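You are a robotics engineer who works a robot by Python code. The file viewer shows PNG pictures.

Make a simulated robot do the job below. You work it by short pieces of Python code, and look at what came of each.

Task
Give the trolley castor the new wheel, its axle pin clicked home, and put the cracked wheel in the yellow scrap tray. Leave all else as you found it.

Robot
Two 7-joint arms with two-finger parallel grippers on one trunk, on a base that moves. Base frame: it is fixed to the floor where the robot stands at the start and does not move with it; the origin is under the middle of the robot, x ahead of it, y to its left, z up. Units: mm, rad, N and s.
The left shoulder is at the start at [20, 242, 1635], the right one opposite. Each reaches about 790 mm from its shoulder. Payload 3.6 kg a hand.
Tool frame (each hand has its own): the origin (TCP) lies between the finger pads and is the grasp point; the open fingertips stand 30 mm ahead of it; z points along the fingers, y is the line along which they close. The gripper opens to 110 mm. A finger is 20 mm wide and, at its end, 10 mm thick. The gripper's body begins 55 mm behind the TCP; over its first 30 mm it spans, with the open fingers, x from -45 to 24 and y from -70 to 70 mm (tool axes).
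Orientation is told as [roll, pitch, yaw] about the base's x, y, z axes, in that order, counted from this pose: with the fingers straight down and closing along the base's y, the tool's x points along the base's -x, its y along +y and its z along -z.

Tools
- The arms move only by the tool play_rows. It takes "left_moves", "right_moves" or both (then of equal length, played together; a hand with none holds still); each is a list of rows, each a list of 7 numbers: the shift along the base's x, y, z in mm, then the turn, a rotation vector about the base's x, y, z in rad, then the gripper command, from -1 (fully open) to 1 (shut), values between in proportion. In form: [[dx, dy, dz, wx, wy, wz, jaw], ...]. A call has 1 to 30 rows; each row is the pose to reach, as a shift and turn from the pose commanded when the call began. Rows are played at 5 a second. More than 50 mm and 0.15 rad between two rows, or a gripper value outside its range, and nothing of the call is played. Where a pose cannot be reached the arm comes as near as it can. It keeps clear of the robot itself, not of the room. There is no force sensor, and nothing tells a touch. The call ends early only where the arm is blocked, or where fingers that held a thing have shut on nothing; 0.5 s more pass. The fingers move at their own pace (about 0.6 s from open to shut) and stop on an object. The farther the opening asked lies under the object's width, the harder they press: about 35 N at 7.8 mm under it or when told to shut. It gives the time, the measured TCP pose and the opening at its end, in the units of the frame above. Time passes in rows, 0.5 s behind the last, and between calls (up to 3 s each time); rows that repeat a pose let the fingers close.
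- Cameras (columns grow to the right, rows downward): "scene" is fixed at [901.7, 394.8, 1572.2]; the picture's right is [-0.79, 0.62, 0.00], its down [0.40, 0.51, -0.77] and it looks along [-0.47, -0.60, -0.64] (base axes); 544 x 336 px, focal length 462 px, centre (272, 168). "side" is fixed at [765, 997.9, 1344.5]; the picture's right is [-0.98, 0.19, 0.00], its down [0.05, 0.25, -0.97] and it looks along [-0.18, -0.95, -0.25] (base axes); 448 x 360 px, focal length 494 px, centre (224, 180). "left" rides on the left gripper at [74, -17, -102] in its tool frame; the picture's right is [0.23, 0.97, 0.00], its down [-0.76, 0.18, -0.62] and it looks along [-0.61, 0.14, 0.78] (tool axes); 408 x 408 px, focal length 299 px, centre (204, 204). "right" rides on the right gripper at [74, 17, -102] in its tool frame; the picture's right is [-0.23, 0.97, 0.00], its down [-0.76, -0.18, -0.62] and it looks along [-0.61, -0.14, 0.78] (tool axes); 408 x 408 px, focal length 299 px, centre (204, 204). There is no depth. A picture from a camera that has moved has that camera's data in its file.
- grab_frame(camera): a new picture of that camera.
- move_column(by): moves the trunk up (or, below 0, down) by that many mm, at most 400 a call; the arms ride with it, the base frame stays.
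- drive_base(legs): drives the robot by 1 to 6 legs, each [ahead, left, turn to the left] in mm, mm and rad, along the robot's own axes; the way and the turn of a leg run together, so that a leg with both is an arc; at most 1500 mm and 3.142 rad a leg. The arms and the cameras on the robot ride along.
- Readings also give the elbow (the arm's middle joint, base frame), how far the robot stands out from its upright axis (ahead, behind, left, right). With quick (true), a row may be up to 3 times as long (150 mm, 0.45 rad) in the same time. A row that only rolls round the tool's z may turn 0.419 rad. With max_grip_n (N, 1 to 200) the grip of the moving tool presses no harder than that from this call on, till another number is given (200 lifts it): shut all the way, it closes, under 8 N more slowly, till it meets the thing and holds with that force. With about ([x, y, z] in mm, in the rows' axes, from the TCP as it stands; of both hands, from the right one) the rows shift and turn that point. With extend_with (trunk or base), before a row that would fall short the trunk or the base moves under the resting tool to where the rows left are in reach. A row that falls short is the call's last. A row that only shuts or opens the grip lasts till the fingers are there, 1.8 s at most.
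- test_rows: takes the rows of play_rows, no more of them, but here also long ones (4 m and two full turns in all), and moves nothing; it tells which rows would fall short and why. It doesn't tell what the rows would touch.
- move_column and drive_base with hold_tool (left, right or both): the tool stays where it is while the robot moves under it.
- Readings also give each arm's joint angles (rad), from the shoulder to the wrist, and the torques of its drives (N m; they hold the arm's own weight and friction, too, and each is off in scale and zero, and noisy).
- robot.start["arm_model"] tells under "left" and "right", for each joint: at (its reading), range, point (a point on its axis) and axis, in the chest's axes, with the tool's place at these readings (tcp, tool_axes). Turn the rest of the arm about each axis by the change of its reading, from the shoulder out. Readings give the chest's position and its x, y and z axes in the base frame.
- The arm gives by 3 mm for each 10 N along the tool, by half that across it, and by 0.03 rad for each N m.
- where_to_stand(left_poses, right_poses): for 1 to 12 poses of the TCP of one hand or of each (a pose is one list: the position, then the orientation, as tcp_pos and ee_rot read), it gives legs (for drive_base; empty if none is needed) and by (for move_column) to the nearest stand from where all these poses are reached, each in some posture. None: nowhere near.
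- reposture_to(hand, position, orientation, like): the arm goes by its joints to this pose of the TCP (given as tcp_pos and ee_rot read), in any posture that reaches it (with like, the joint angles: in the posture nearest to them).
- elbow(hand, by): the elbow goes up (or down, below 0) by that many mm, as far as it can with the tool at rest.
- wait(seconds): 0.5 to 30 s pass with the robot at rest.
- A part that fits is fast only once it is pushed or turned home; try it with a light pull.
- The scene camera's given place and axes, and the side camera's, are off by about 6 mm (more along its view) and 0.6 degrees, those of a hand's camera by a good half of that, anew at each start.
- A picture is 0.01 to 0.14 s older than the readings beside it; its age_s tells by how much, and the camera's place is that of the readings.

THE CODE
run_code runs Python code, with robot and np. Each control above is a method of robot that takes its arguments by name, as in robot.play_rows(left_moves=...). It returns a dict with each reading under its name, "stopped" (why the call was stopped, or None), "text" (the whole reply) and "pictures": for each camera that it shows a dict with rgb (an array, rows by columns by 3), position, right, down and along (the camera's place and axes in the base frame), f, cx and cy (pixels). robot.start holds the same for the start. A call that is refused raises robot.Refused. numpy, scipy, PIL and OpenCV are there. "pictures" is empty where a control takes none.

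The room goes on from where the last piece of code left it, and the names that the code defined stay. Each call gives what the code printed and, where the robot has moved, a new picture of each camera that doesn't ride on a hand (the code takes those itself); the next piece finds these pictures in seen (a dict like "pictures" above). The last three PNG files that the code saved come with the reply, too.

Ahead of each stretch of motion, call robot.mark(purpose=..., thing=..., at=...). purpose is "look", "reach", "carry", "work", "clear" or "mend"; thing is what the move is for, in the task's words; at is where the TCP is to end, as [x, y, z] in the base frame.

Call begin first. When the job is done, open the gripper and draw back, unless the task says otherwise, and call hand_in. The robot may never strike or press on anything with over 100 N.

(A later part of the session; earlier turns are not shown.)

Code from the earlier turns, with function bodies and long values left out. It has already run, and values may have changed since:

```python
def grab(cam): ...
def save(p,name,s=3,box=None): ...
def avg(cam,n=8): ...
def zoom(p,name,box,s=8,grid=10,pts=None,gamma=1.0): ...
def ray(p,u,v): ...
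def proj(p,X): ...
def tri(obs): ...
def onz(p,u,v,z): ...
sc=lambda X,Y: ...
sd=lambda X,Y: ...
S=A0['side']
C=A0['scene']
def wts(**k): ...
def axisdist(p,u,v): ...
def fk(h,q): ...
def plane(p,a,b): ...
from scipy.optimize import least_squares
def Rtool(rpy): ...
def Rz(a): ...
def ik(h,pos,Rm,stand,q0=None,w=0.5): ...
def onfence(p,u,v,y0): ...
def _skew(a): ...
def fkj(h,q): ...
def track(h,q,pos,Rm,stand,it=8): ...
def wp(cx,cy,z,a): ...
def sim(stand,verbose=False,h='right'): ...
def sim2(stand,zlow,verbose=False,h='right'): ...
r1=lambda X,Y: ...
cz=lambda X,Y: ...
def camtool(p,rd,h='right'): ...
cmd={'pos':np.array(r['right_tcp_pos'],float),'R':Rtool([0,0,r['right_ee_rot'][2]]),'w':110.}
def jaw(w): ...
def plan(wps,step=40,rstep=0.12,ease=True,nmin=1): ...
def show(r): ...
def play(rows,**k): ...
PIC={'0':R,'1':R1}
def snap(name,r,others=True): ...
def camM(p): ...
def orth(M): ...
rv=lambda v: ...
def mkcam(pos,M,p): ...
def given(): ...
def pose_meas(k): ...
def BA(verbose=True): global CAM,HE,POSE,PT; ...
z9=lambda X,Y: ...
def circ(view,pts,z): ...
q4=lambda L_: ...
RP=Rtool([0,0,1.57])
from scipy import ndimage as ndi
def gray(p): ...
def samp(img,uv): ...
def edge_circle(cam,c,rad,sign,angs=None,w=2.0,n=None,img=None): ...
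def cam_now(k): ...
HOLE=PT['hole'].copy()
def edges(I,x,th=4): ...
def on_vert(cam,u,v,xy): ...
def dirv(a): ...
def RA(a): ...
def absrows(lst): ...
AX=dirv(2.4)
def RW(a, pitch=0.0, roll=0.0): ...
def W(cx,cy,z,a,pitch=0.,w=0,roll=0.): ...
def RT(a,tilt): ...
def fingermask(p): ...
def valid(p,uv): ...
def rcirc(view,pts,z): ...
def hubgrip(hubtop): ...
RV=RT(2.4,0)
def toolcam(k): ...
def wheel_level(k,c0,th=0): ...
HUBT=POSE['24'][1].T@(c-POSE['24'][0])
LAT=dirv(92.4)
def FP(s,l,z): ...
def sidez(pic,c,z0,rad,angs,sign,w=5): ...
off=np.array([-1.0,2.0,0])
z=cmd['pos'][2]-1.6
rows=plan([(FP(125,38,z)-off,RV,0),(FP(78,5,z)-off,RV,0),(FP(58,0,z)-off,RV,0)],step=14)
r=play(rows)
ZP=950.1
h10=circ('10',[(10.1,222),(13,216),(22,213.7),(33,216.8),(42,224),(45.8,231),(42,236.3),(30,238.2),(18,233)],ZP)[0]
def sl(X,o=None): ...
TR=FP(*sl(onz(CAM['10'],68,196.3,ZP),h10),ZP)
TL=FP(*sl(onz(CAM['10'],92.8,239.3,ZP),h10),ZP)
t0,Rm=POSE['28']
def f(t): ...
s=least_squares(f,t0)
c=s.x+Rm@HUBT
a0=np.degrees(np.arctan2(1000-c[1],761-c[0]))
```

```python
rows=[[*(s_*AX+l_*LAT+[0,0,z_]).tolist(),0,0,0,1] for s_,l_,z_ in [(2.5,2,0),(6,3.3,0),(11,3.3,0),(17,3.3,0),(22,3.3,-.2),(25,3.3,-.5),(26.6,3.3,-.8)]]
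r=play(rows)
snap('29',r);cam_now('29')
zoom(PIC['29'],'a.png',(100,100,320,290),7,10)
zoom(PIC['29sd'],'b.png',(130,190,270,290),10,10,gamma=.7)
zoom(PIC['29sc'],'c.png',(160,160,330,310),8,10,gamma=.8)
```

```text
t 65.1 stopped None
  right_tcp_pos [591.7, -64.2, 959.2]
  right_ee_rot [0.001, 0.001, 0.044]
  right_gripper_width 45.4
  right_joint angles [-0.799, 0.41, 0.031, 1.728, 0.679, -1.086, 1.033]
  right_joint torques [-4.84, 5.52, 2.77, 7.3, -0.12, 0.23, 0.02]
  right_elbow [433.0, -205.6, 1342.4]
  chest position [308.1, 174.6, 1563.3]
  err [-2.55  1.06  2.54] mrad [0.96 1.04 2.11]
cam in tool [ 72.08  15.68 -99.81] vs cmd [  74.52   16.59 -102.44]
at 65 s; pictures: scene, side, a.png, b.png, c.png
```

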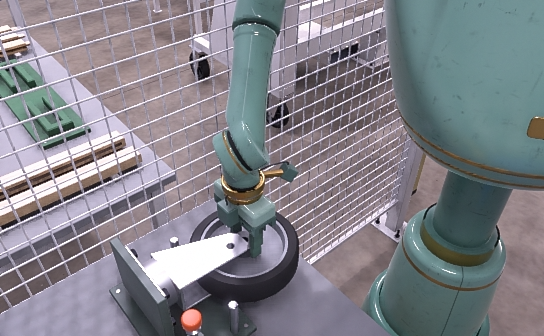

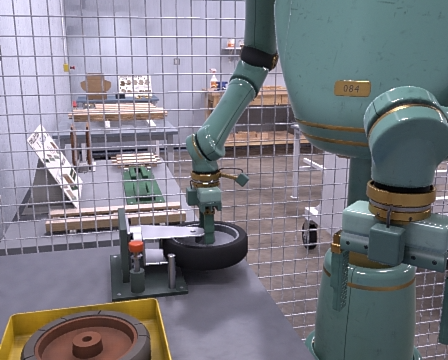

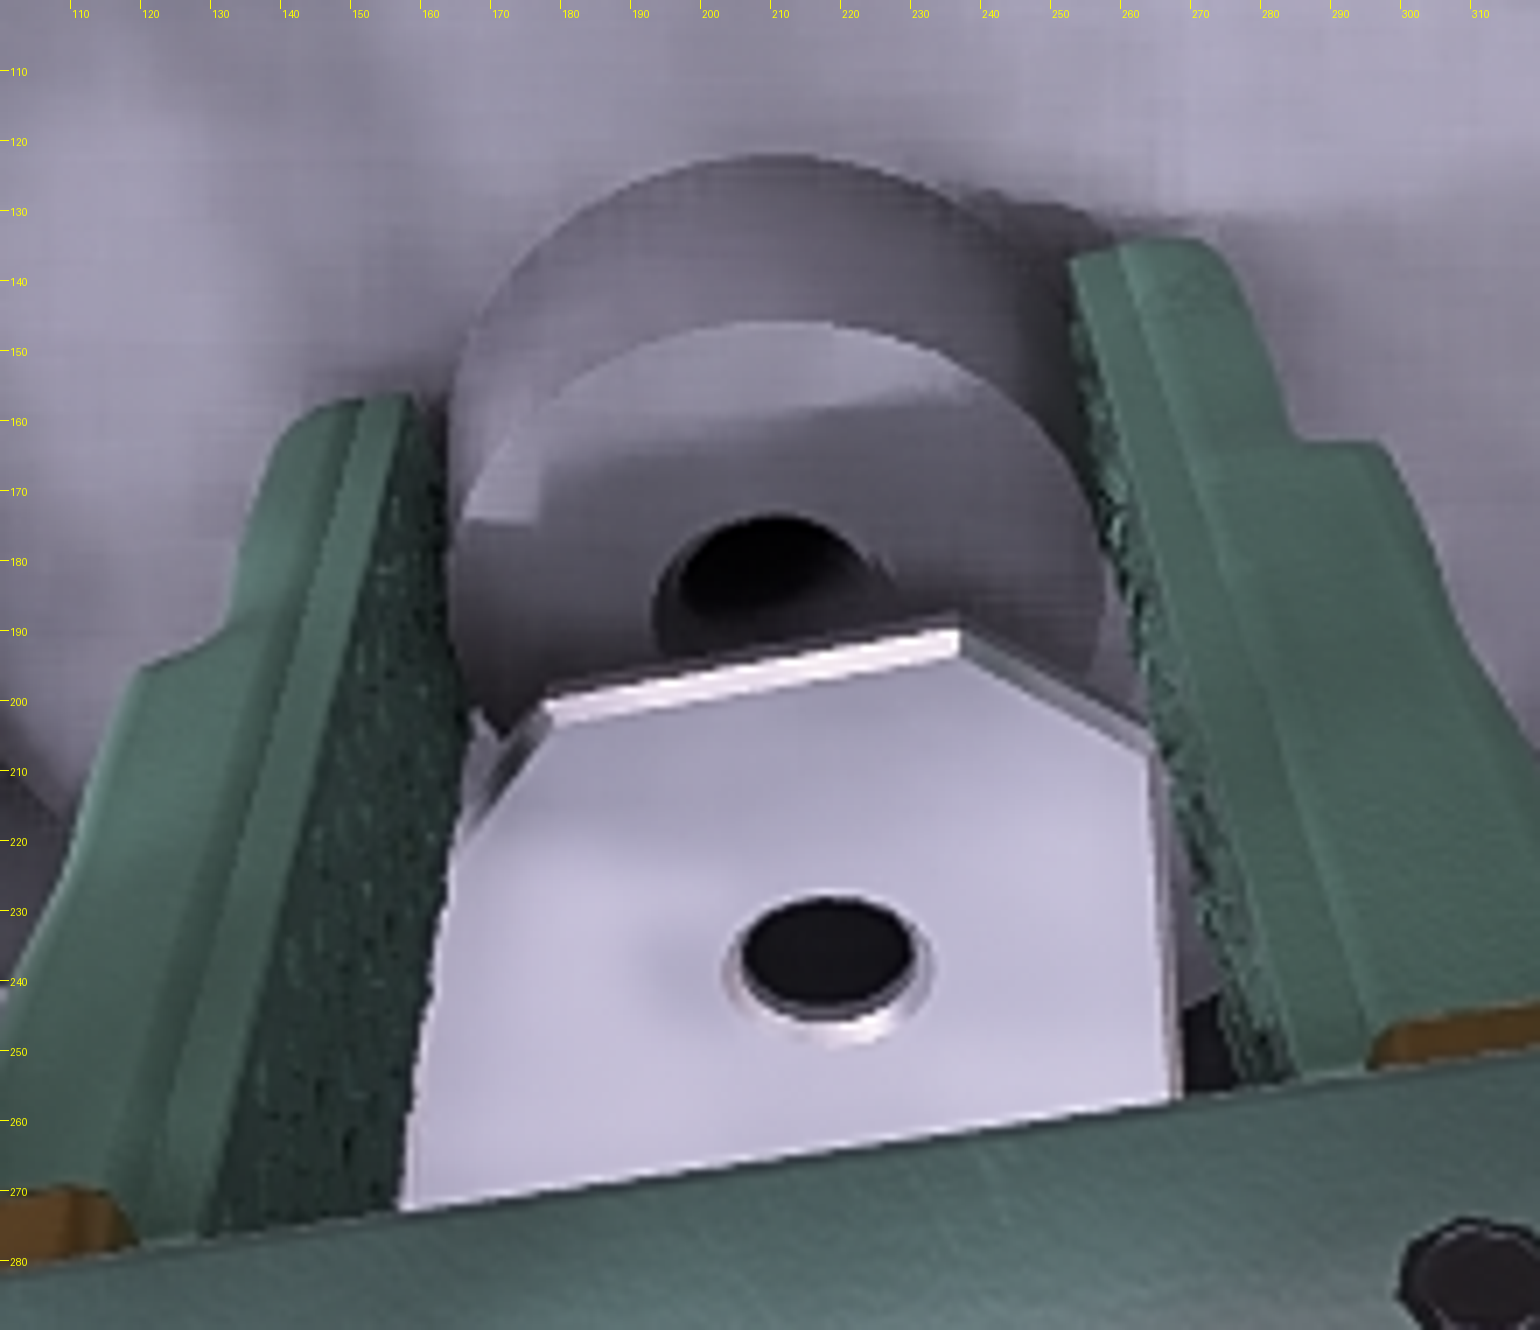

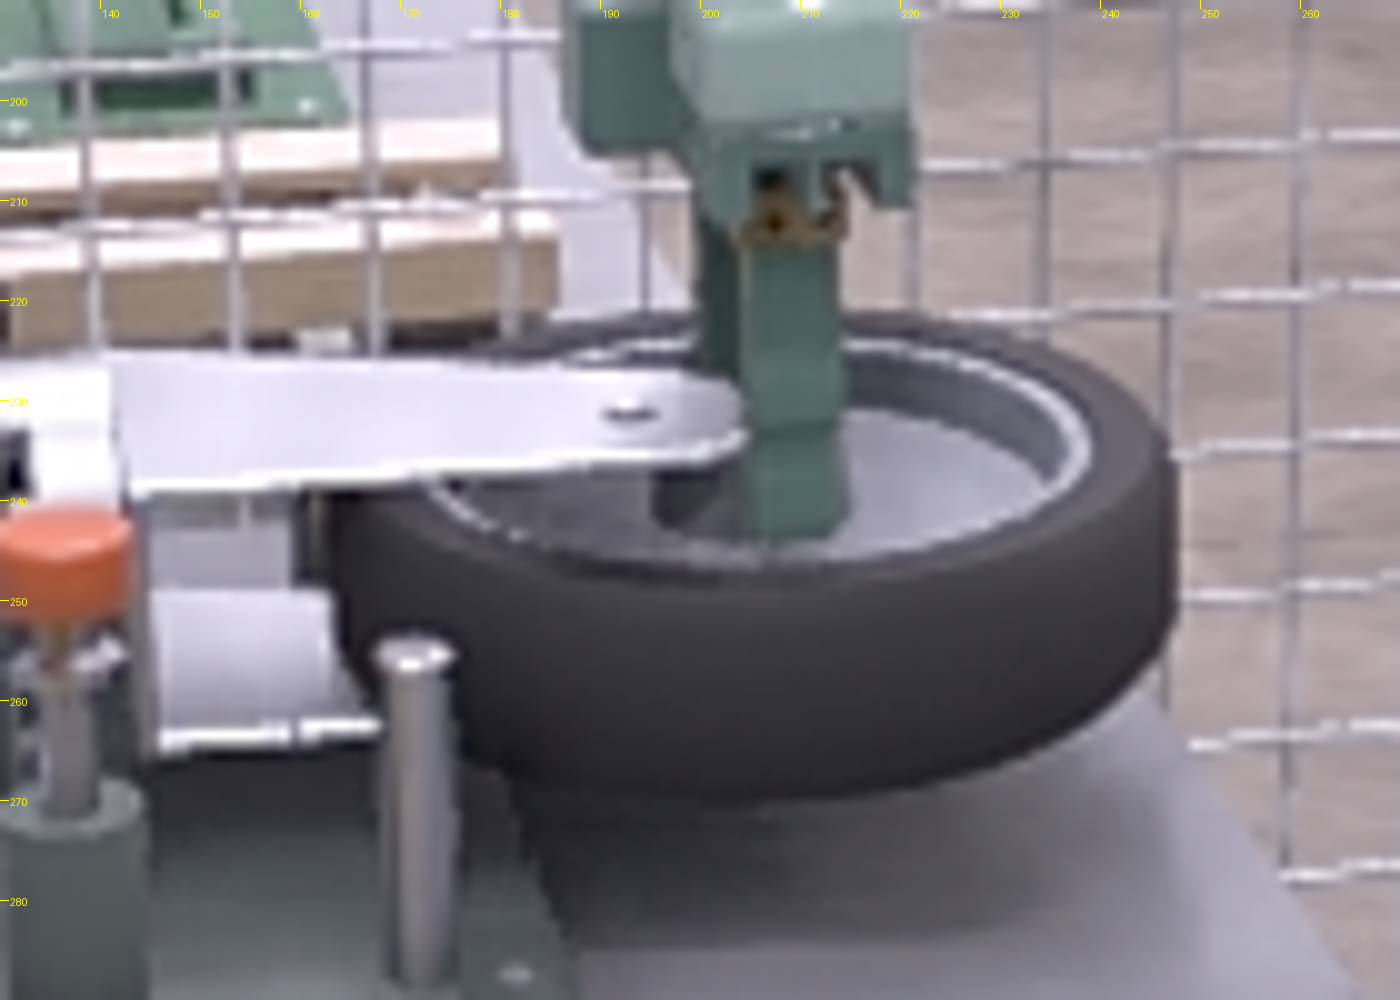

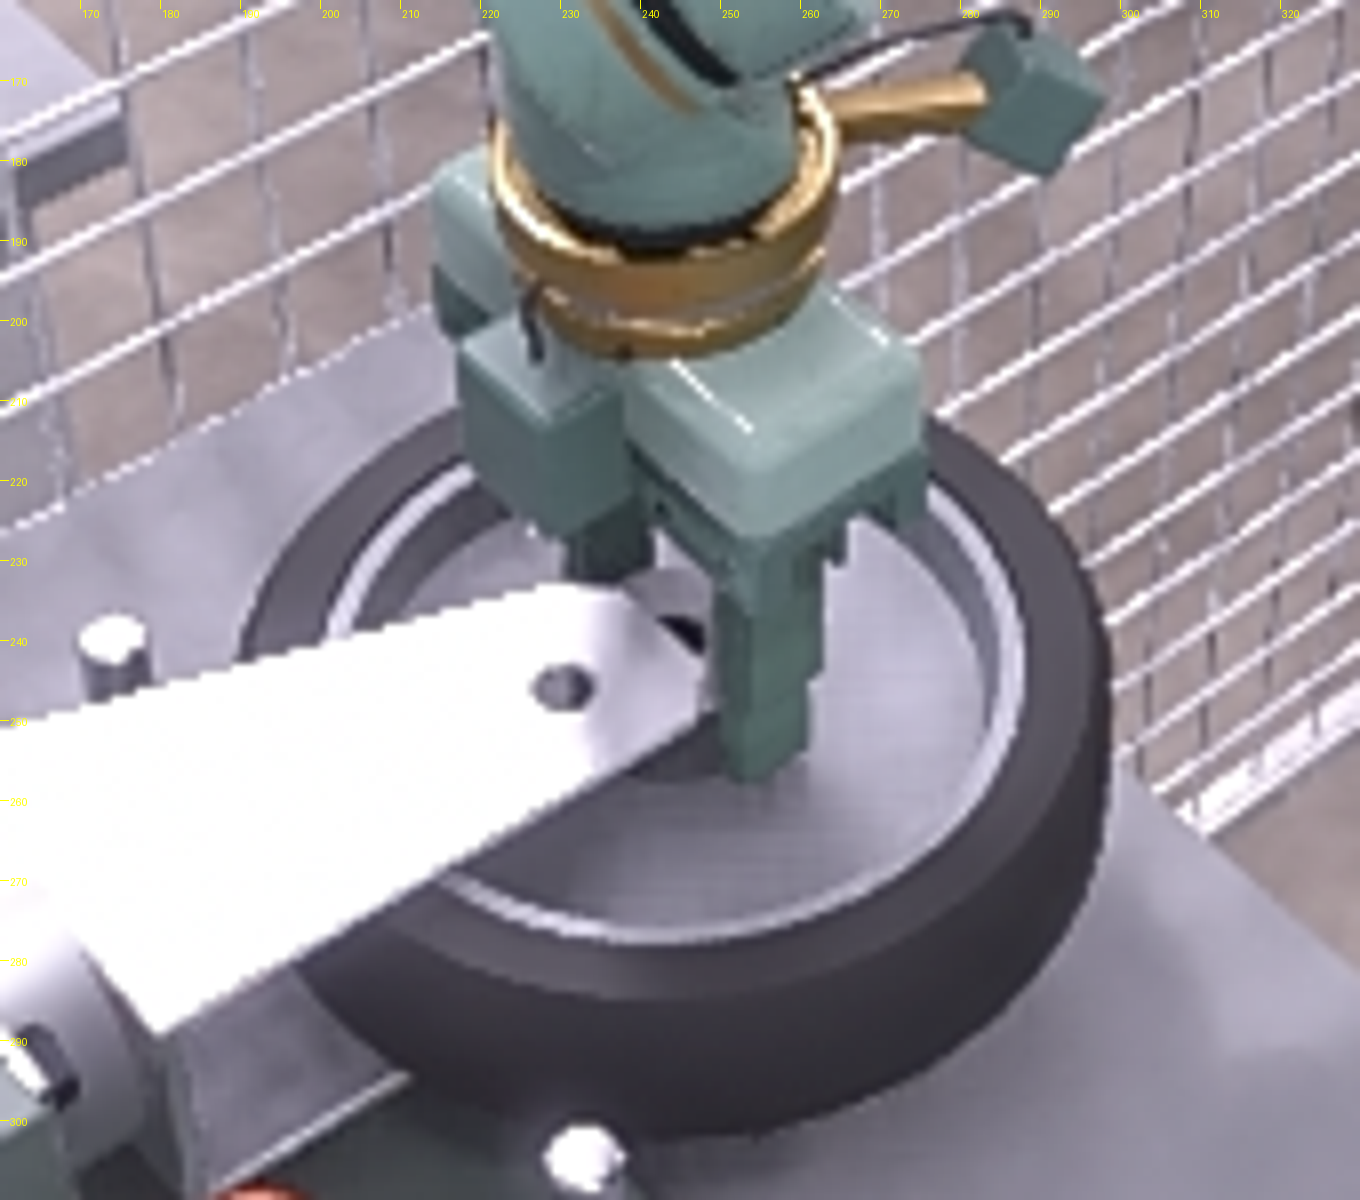

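```python
t0,Rm=POSE['29'];p7=lambda X,Y:(100+X/7,100+Y/7)
def f(t):
    cam=mkcam(t+Rm@HE[0],Rm@HE[1],PIC['29'])
    return np.r_[(proj(cam,TR)-p7(551,729))/.8,(proj(cam,TL)-p7(959,657))/.8,(proj(cam,FP(15.8,24.8,ZP))-p7(1147,757))/.8,(proj(cam,FP(0,0,ZP))-p7(829,972))/.6,(t[2]-956.8)/.5]
s=least_squares(f,t0);print('tcp',s.x,sl(s.x),'readings',t0,s.fun);print('hub',sl(s.x+Rm@HUBT))
def scene_wheel(pic,c0,z=944):
    cam=CAM['scene'];g=gray(pic);c=np.array([c0[0],c0[1],z-4.]);an=np.r_[45:200:4,290:315:4]
    for w in (4,3):
        e=edge_circle(cam,c,77.5,-1,an,w=w,img=g);x,m=rcirc('scene',e,z-4);c[:2]=x[:2]
    return sl(c),x[2],m
print(scene_wheel(PIC['28sc'],FP(55,-3,0)),scene_wheel(PIC['29sc'],FP(30,0,0)))
```

```text
tcp [593.13 -64.87 957.26] [31.59  1.7 ] readings [592.69 -64.85 958.77] [-0.96 -1.07 -0.21 -0.78  0.87  0.24  0.26  1.72  0.93]
hub [29.17  1.98]
(array([54.72, -3.92]), np.float64(79.00773393151171), np.float64(0.19)) (array([29.16,  1.14]), np.float64(79.00822131565799), np.float64(0.13))
at 65 s; pictures: none, as the robot has not moved
```

```python
d=(2.8*AX-1.5*LAT+[0,0,-1.5]).tolist()
r=play([[d[0]*.7,d[1],-.3,0,0,0,1],[*d,0,0,0,1],[*d,0,0,0,jaw(56)]])
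snap('30',r);cam_now('30')
zoom(PIC['30'],'a.png',(0,0,408,300),4,20)
zoom(PIC['30sd'],'b.png',(130,190,270,290),10,10,gamma=.7)
print(scene_wheel(PIC['30sc'],FP(28,0,0)))
```

```text
t 66.2 stopped None
  right_tcp_pos [596.8, -65.2, 957.5]
  right_ee_rot [0.0, 0.002, 0.042]
  right_gripper_width 56.4
  right_joint angles [-0.792, 0.417, 0.033, 1.717, 0.691, -1.084, 1.026]
  right_joint torques [-5.94, 3.34, 1.35, 4.57, -0.11, 0.19, 0.01]
  right_elbow [438.9, -209.0, 1342.9]
  chest position [307.5, 174.9, 1563.3]
  err [-0.31  1.44  2.34] mrad [-0.08  2.    0.11]
cam in tool [  73.08   16.27 -100.85] vs cmd [  73.13   17.72 -103.34]
(array([28.02, -0.05]), np.float64(78.70881779090956), np.float64(0.95))
at 66 s; pictures: scene, side, a.png, b.png
```

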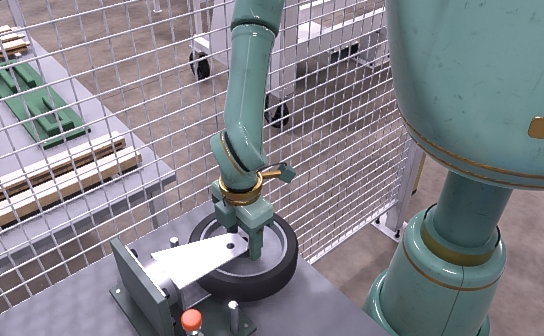

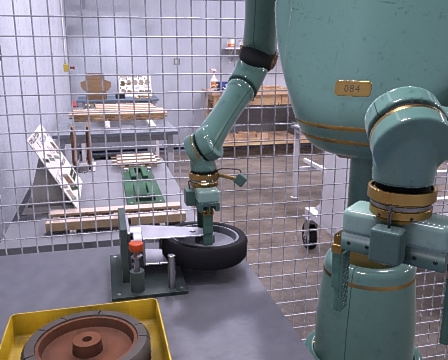

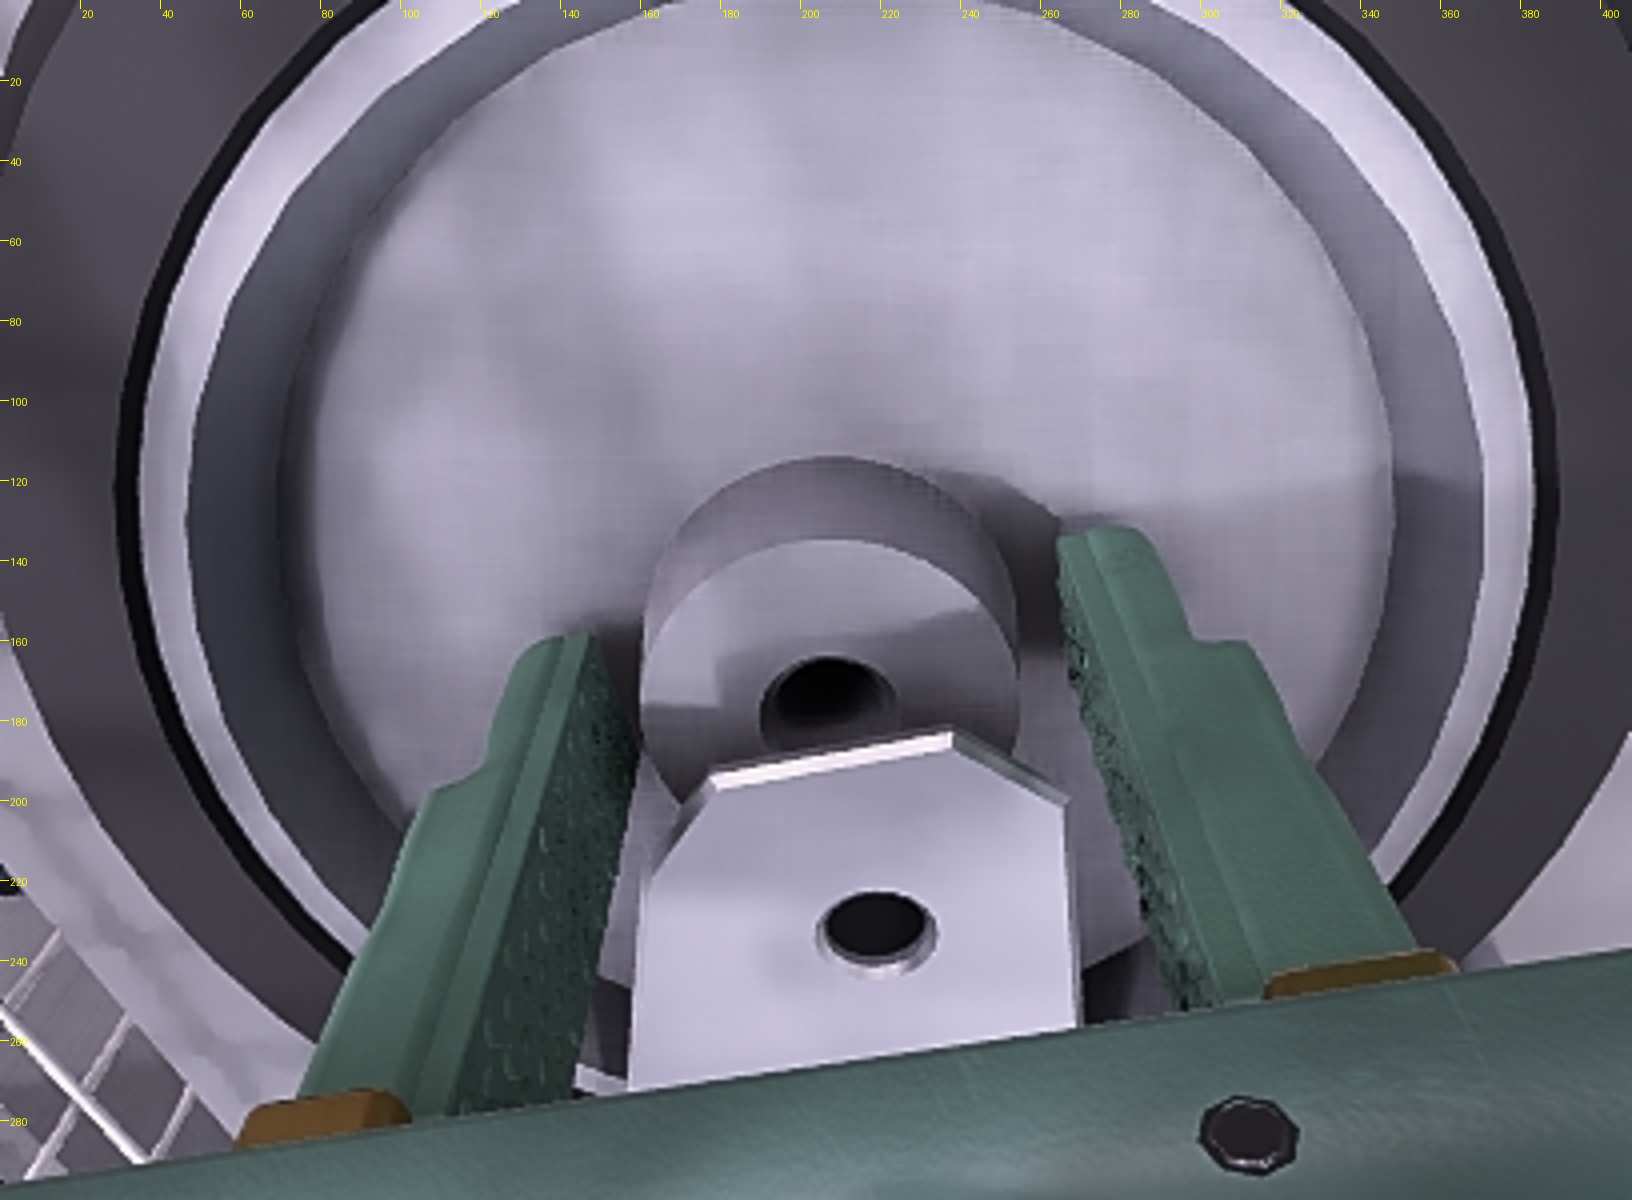

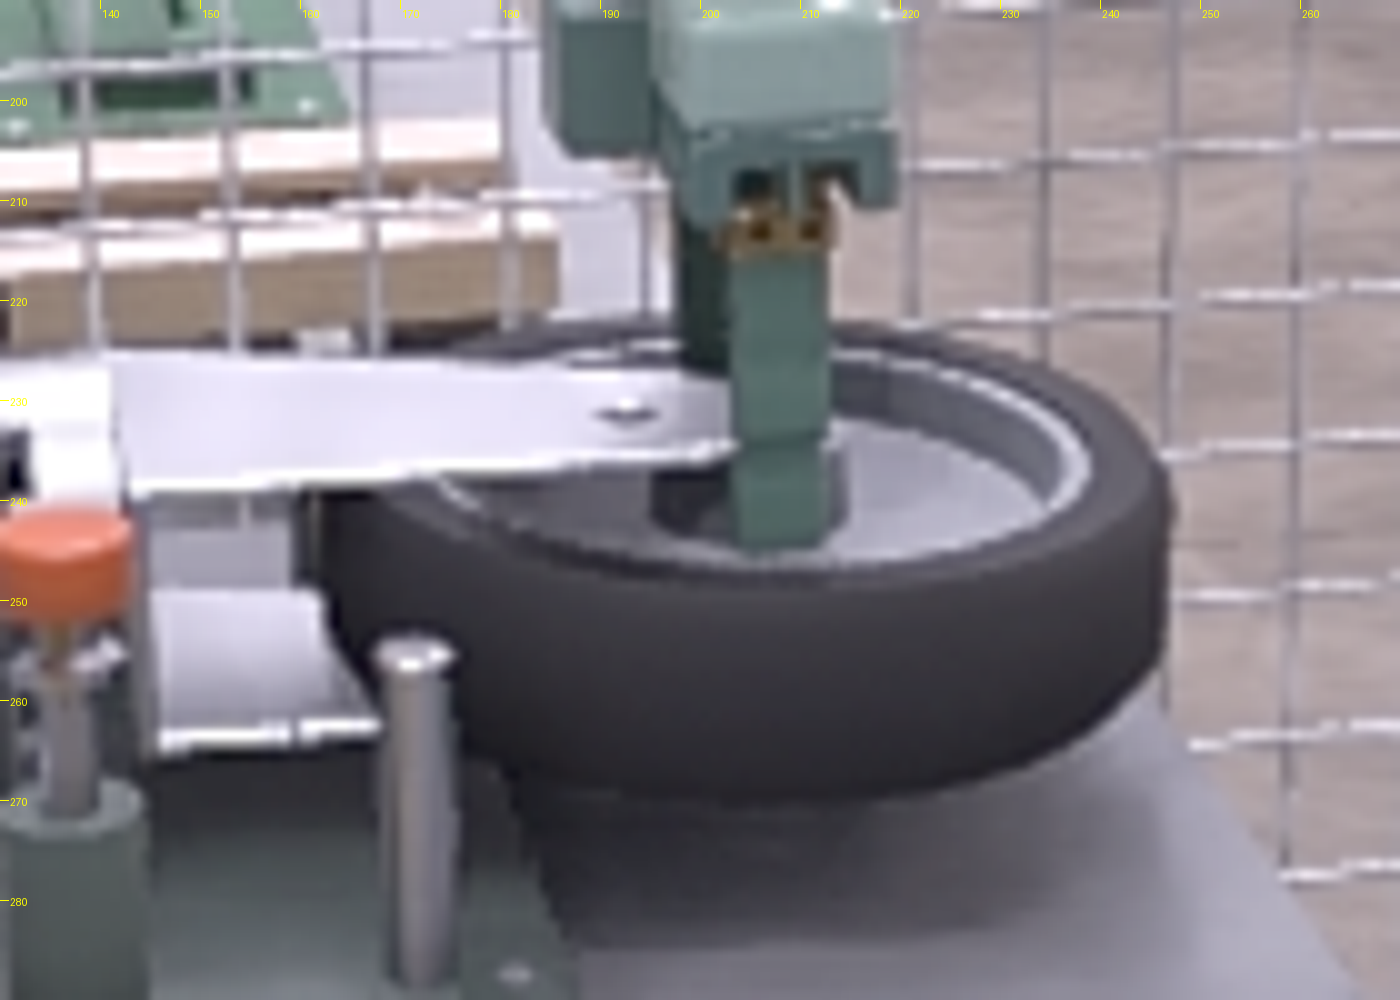

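```python
off=np.array([0,1.0,0])
robot.mark(purpose="work",thing="new wheel",at=FP(104,0,936).tolist())
pts=[(31,963,60),(44,976,64),(72,981,68),(105,981,70),(131,977,70),(139,964,70),(139,946,70),(137,937,70),(132,936,70),(127,936,70),(121,936,70),(115,936,70),(110,936,70),(106.5,936,70),(104.5,936,70)]
rows=absrows([(FP(s_,0,z_)-off,RV,w_) for s_,z_,w_ in pts])
t=robot.test_rows(right_moves=rows)['text'];print(t)
if t.startswith('every'):
    r=play(rows)
    snap('31',r);cam_now('31')
    zoom(PIC['31'],'a.png',(0,0,408,300),3,20)
    zoom(PIC['31sd'],'b.png',(130,190,270,290),10,10,gamma=.7)
    zoom(PIC['31sc'],'c.png',(150,180,320,330),8,10,gamma=.8)
    print(scene_wheel(PIC['31sc'],FP(1,0,0)))
```

```text
every row is in reach
t 69.4 stopped None
  right_tcp_pos [516.9, -68.9, 938.1]
  right_ee_rot [0.0, 0.005, 0.041]
  right_gripper_width 68.7
  right_joint angles [-0.885, 0.288, -0.023, 1.686, 0.48, -0.927, 1.019]
  right_joint torques [-5.56, 4.05, 2.18, 5.01, -0.4, 0.64, 0.01]
  right_elbow [388.5, -198.9, 1349.6]
  chest position [306.1, 174.8, 1562.4]
  err [-3.45  1.71  2.1 ] mrad [-0.21  5.   -0.89]
cam in tool [  72.72   15.87 -100.84] vs cmd [  75.57   17.79 -103.3 ]
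(array([3.98, 1.95]), np.float64(78.80774065339513), np.float64(0.16))
at 69 s; pictures: scene, side, a.png, b.png, c.png
```

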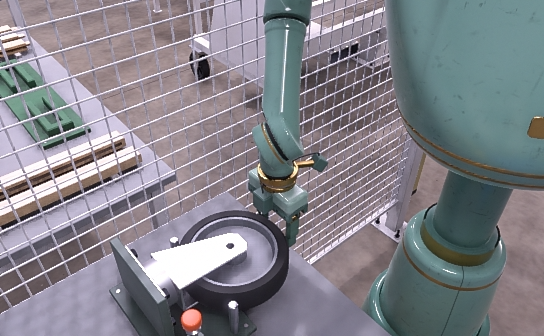

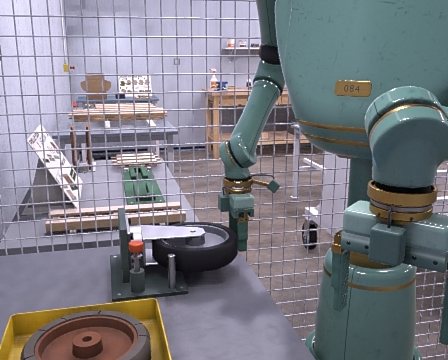

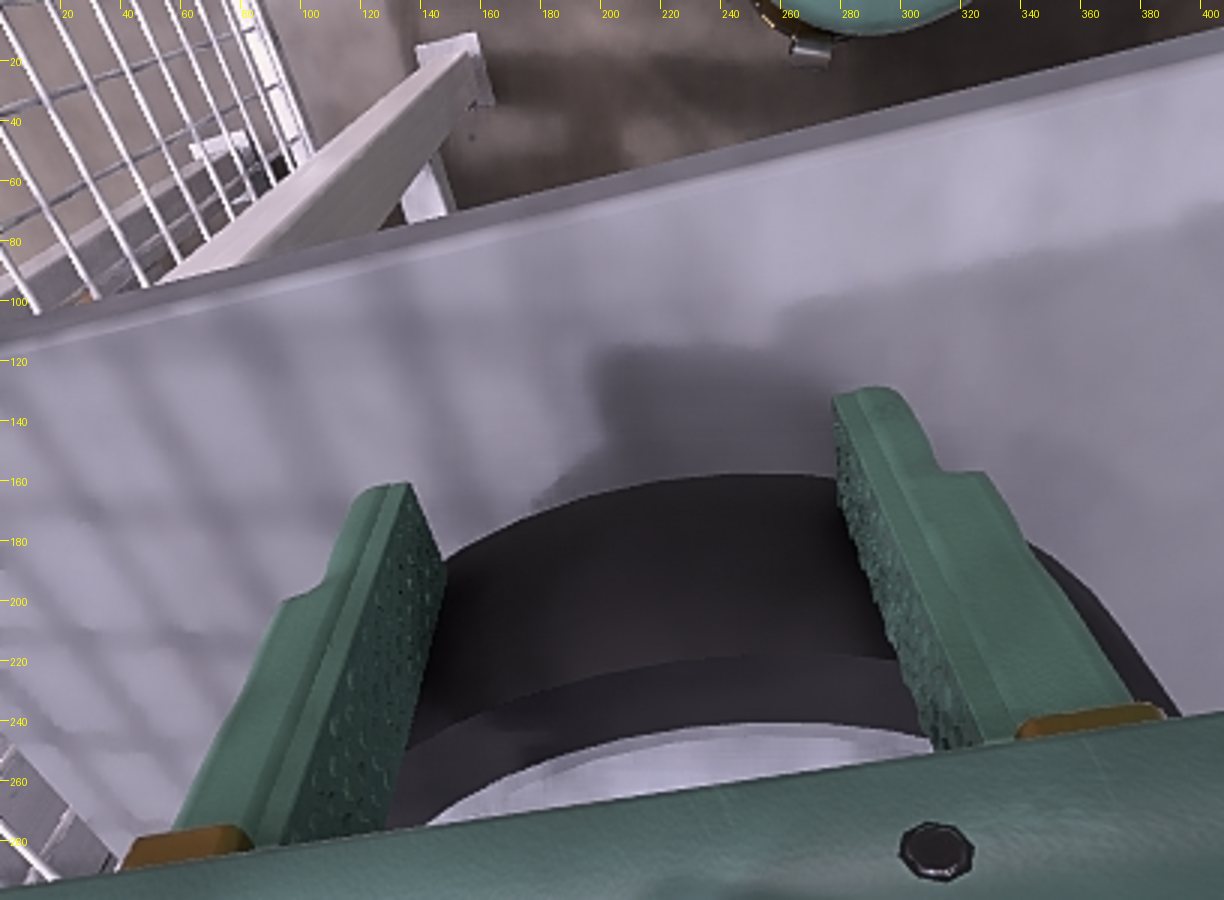

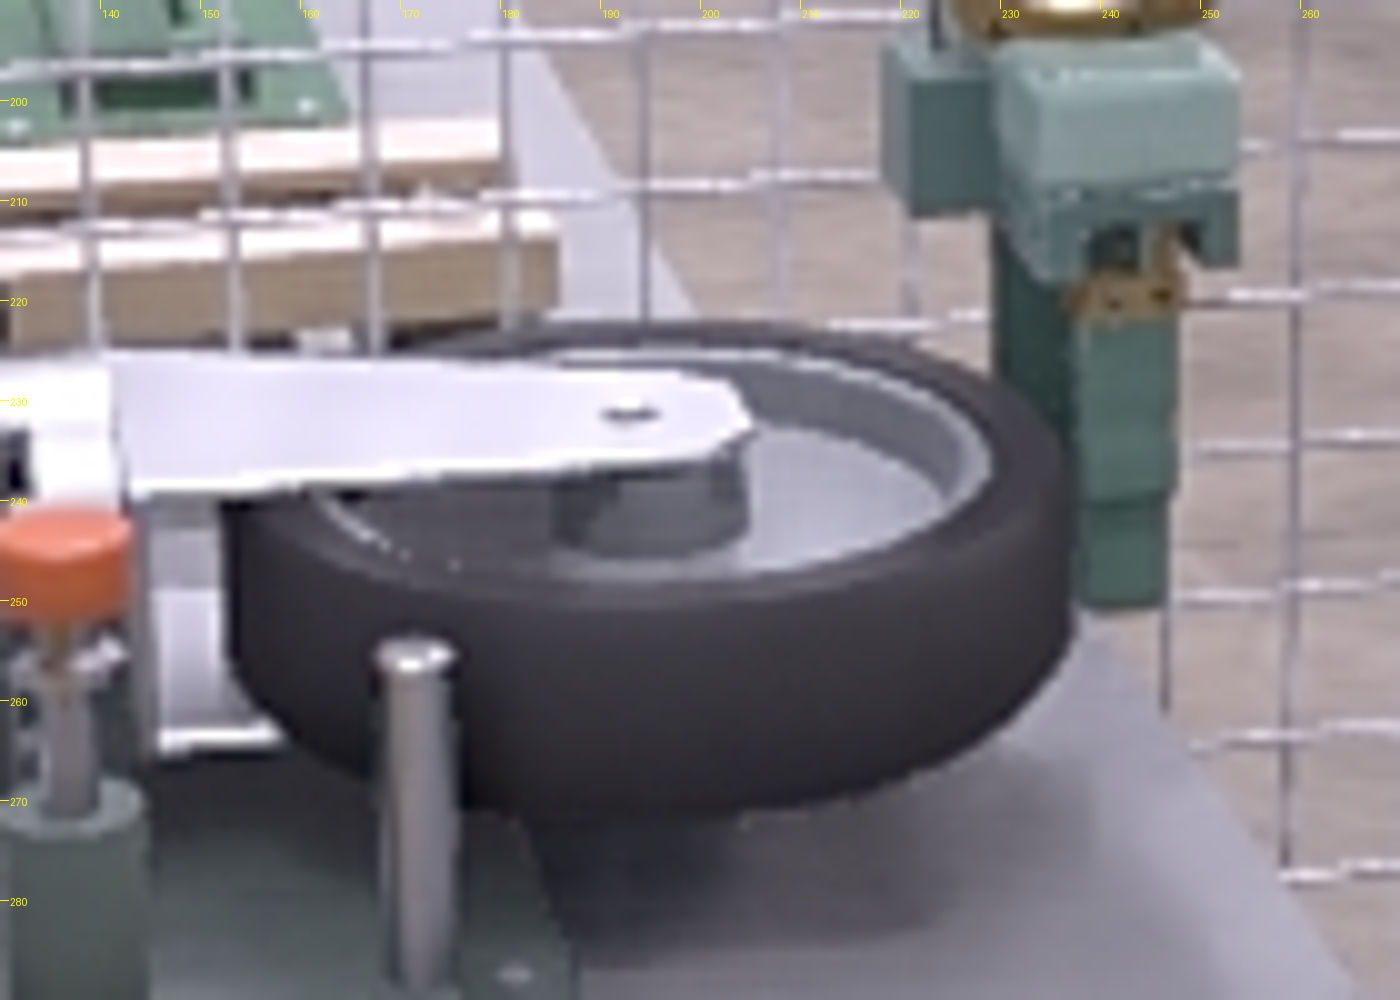

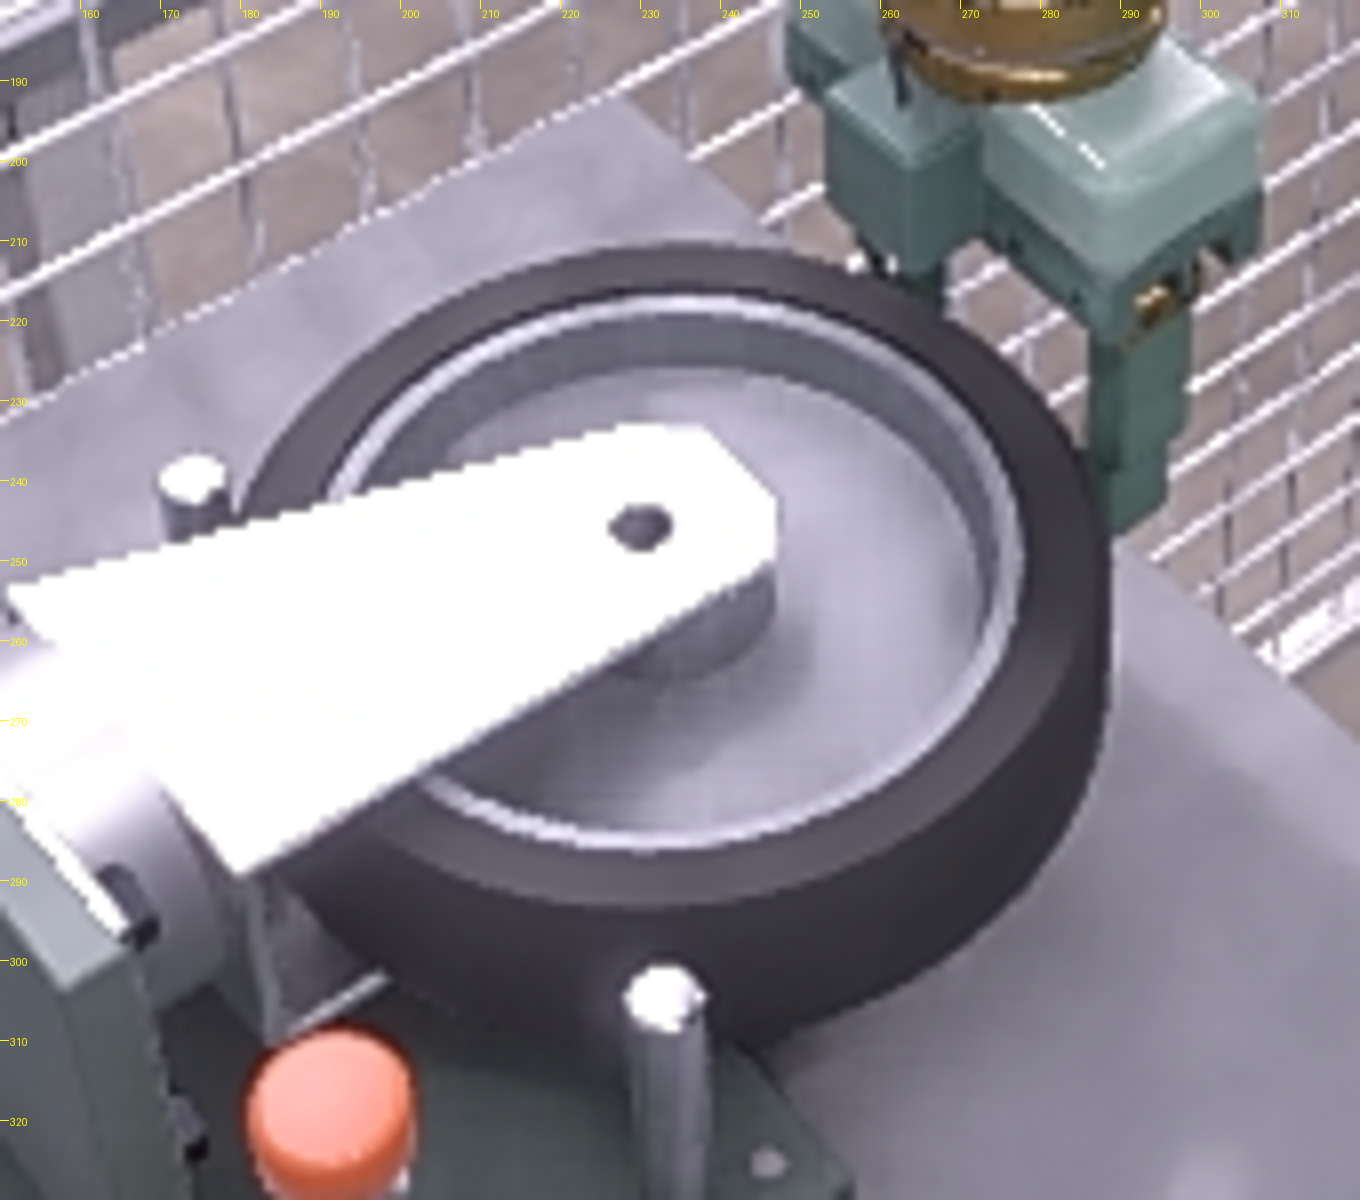

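```python
def red(p):
    q=dict(p);q['rgb']=np.repeat(np.asarray(p['rgb'])[...,:1],3,2);return q
ref=scene_wheel(red(C),HOLE);print('old wheel',ref,scene_wheel(red(PIC['6sc']),HOLE))
r=play([[*(2*AX-1.0*LAT).tolist(),0,0,0,jaw(70)],[*(4.2*AX-1.8*LAT).tolist(),0,0,0,jaw(70)]])
snap('32',r);cam_now('32')
print(scene_wheel(PIC['32sc'],FP(0,0,0)))
a=np.asarray(C['rgb'])[...,0].astype(float);b=gray(PIC['32sc'])
q=dict(C);q['rgb']=np.dstack([a,b,b]).astype(np.uint8)
zoom(q,'c.png',(160,195,310,320),9,10)
```

```text
old wheel (array([-0.27, -0.14]), np.float64(78.23908495385739), np.float64(0.25)) (array([-0.49,  0.05]), np.float64(78.38068358094253), np.float64(0.18))
t 70.2 stopped None
  right_tcp_pos [521.2, -69.4, 939.0]
  right_ee_rot [0.001, 0.004, 0.045]
  right_gripper_width 68.7
  right_joint angles [-0.88, 0.3, -0.023, 1.682, 0.494, -0.925, 1.012]
  right_joint torques [-6.04, 4.48, 2.44, 4.9, -0.62, 0.57, 0.12]
  right_elbow [392.9, -202.1, 1349.4]
  chest position [306.3, 175.0, 1562.4]
  err [-3.43  2.84  3.  ] mrad [0.83 4.04 3.11]
cam in tool [  73.03   16.68 -100.59] vs cmd [  75.98   19.34 -103.9 ]
(array([-0.47,  1.09]), np.float64(78.69216291817588), np.float64(0.18))
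at 70 s; pictures: scene, side, c.png
```

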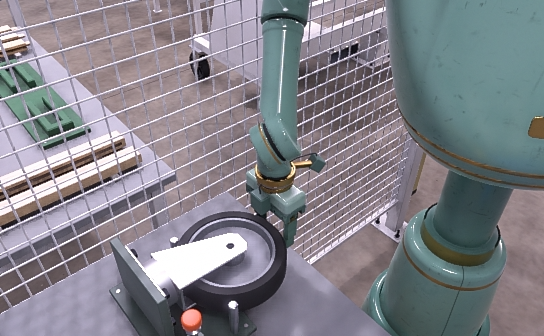

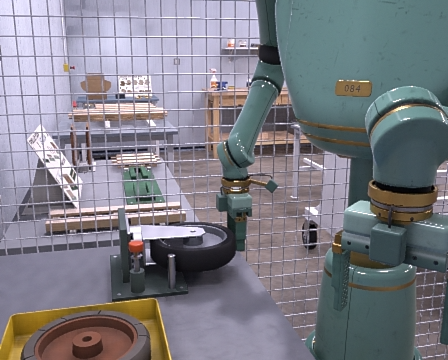

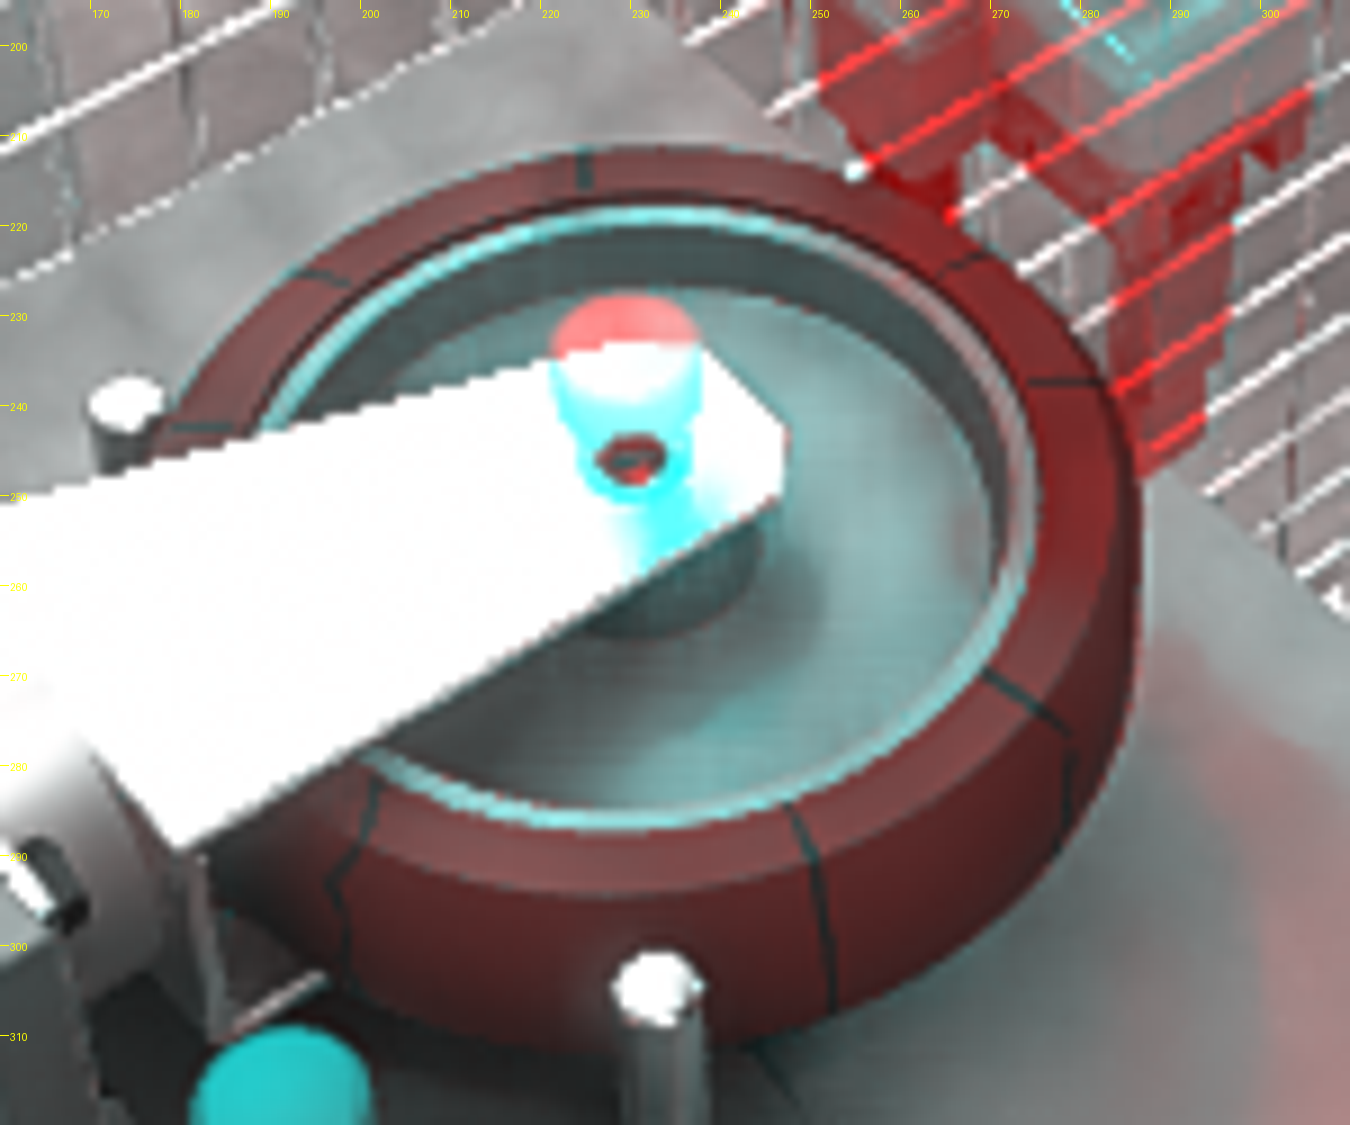

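```python
KN=np.array([757.8,26.7,966.5])
robot.mark(purpose="reach",thing="axle pin",at=[757.8,26.7,972])
rows=plan([(FP(111,-2,943),RV,70),(FP(110,0,978),RT(6,0),68),(FP(80,10,1000),RT(22,0),64),((725,13,1014),RT(84,0),52),(KN+[0,-1,41],RP,50)],step=32,rstep=.14)
print(np.array(rows)[:,:3]+cmd['pos'])
t=robot.test_rows(right_moves=rows+absrows([(KN+[0,0,5],RP,50),(KN+[0,0,105],RP,50),(FP(0,0,1072),RP,50),(FP(0,0,980),RP,50)]))['text'];print(len(rows),t)
if t.startswith('every'):
    r=play(rows)
    snap('33',r);cam_now('33')
    zoom(PIC['33'],'a.png',(130,60,290,220),7,10,gamma=.8,pts=proj(CAM['33'],np.array([KN,PT['screw_nb'],PT['base_nb']])))
    print(scene_wheel(PIC['33sc'],FP(0,0,0)))
```

```text
[[ 513.95  -71.82  944.27]
 [ 514.67  -70.19  975.08]
 [ 521.96  -66.54  989.67]
 [ 538.62  -60.73  998.44]
 [ 555.08  -54.46 1002.06]
 [ 572.81  -47.5  1004.9 ]
 [ 592.04  -39.87 1007.36]
 [ 612.58  -31.67 1009.43]
 [ 634.25  -23.   1011.12]
 [ 656.84  -13.98 1012.41]
 [ 680.16   -4.69 1013.33]
 [ 704.01    4.76 1013.85]
 [ 728.26   14.27 1013.87]
 [ 748.19   21.99 1009.88]
 [ 757.8    25.7  1007.5 ]]
15 every row is in reach
t 73.6 stopped None
  right_tcp_pos [756.1, 29.8, 1008.5]
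  right_ee_rot [0.001, -0.005, 1.569]
  right_gripper_width 50.1
  right_joint angles [-0.229, 0.89, -0.426, 1.63, 1.094, -1.25, -0.124]
  right_joint torques [4.4, 9.65, 3.74, 4.74, -0.2, 0.08, 0.07]
  right_elbow [627.7, -177.5, 1354.8]
  chest position [307.3, 174.6, 1563.6]
  err [-1.7  4.1  1. ] mrad [ 5.    0.99 -1.  ]
cam in tool [  74.83   17.07 -100.46] vs cmd [  71.21   18.74 -101.1 ]
(array([0.04, 1.96]), np.float64(77.87788701544198), np.float64(0.23))
at 74 s; pictures: scene, side, a.png
```

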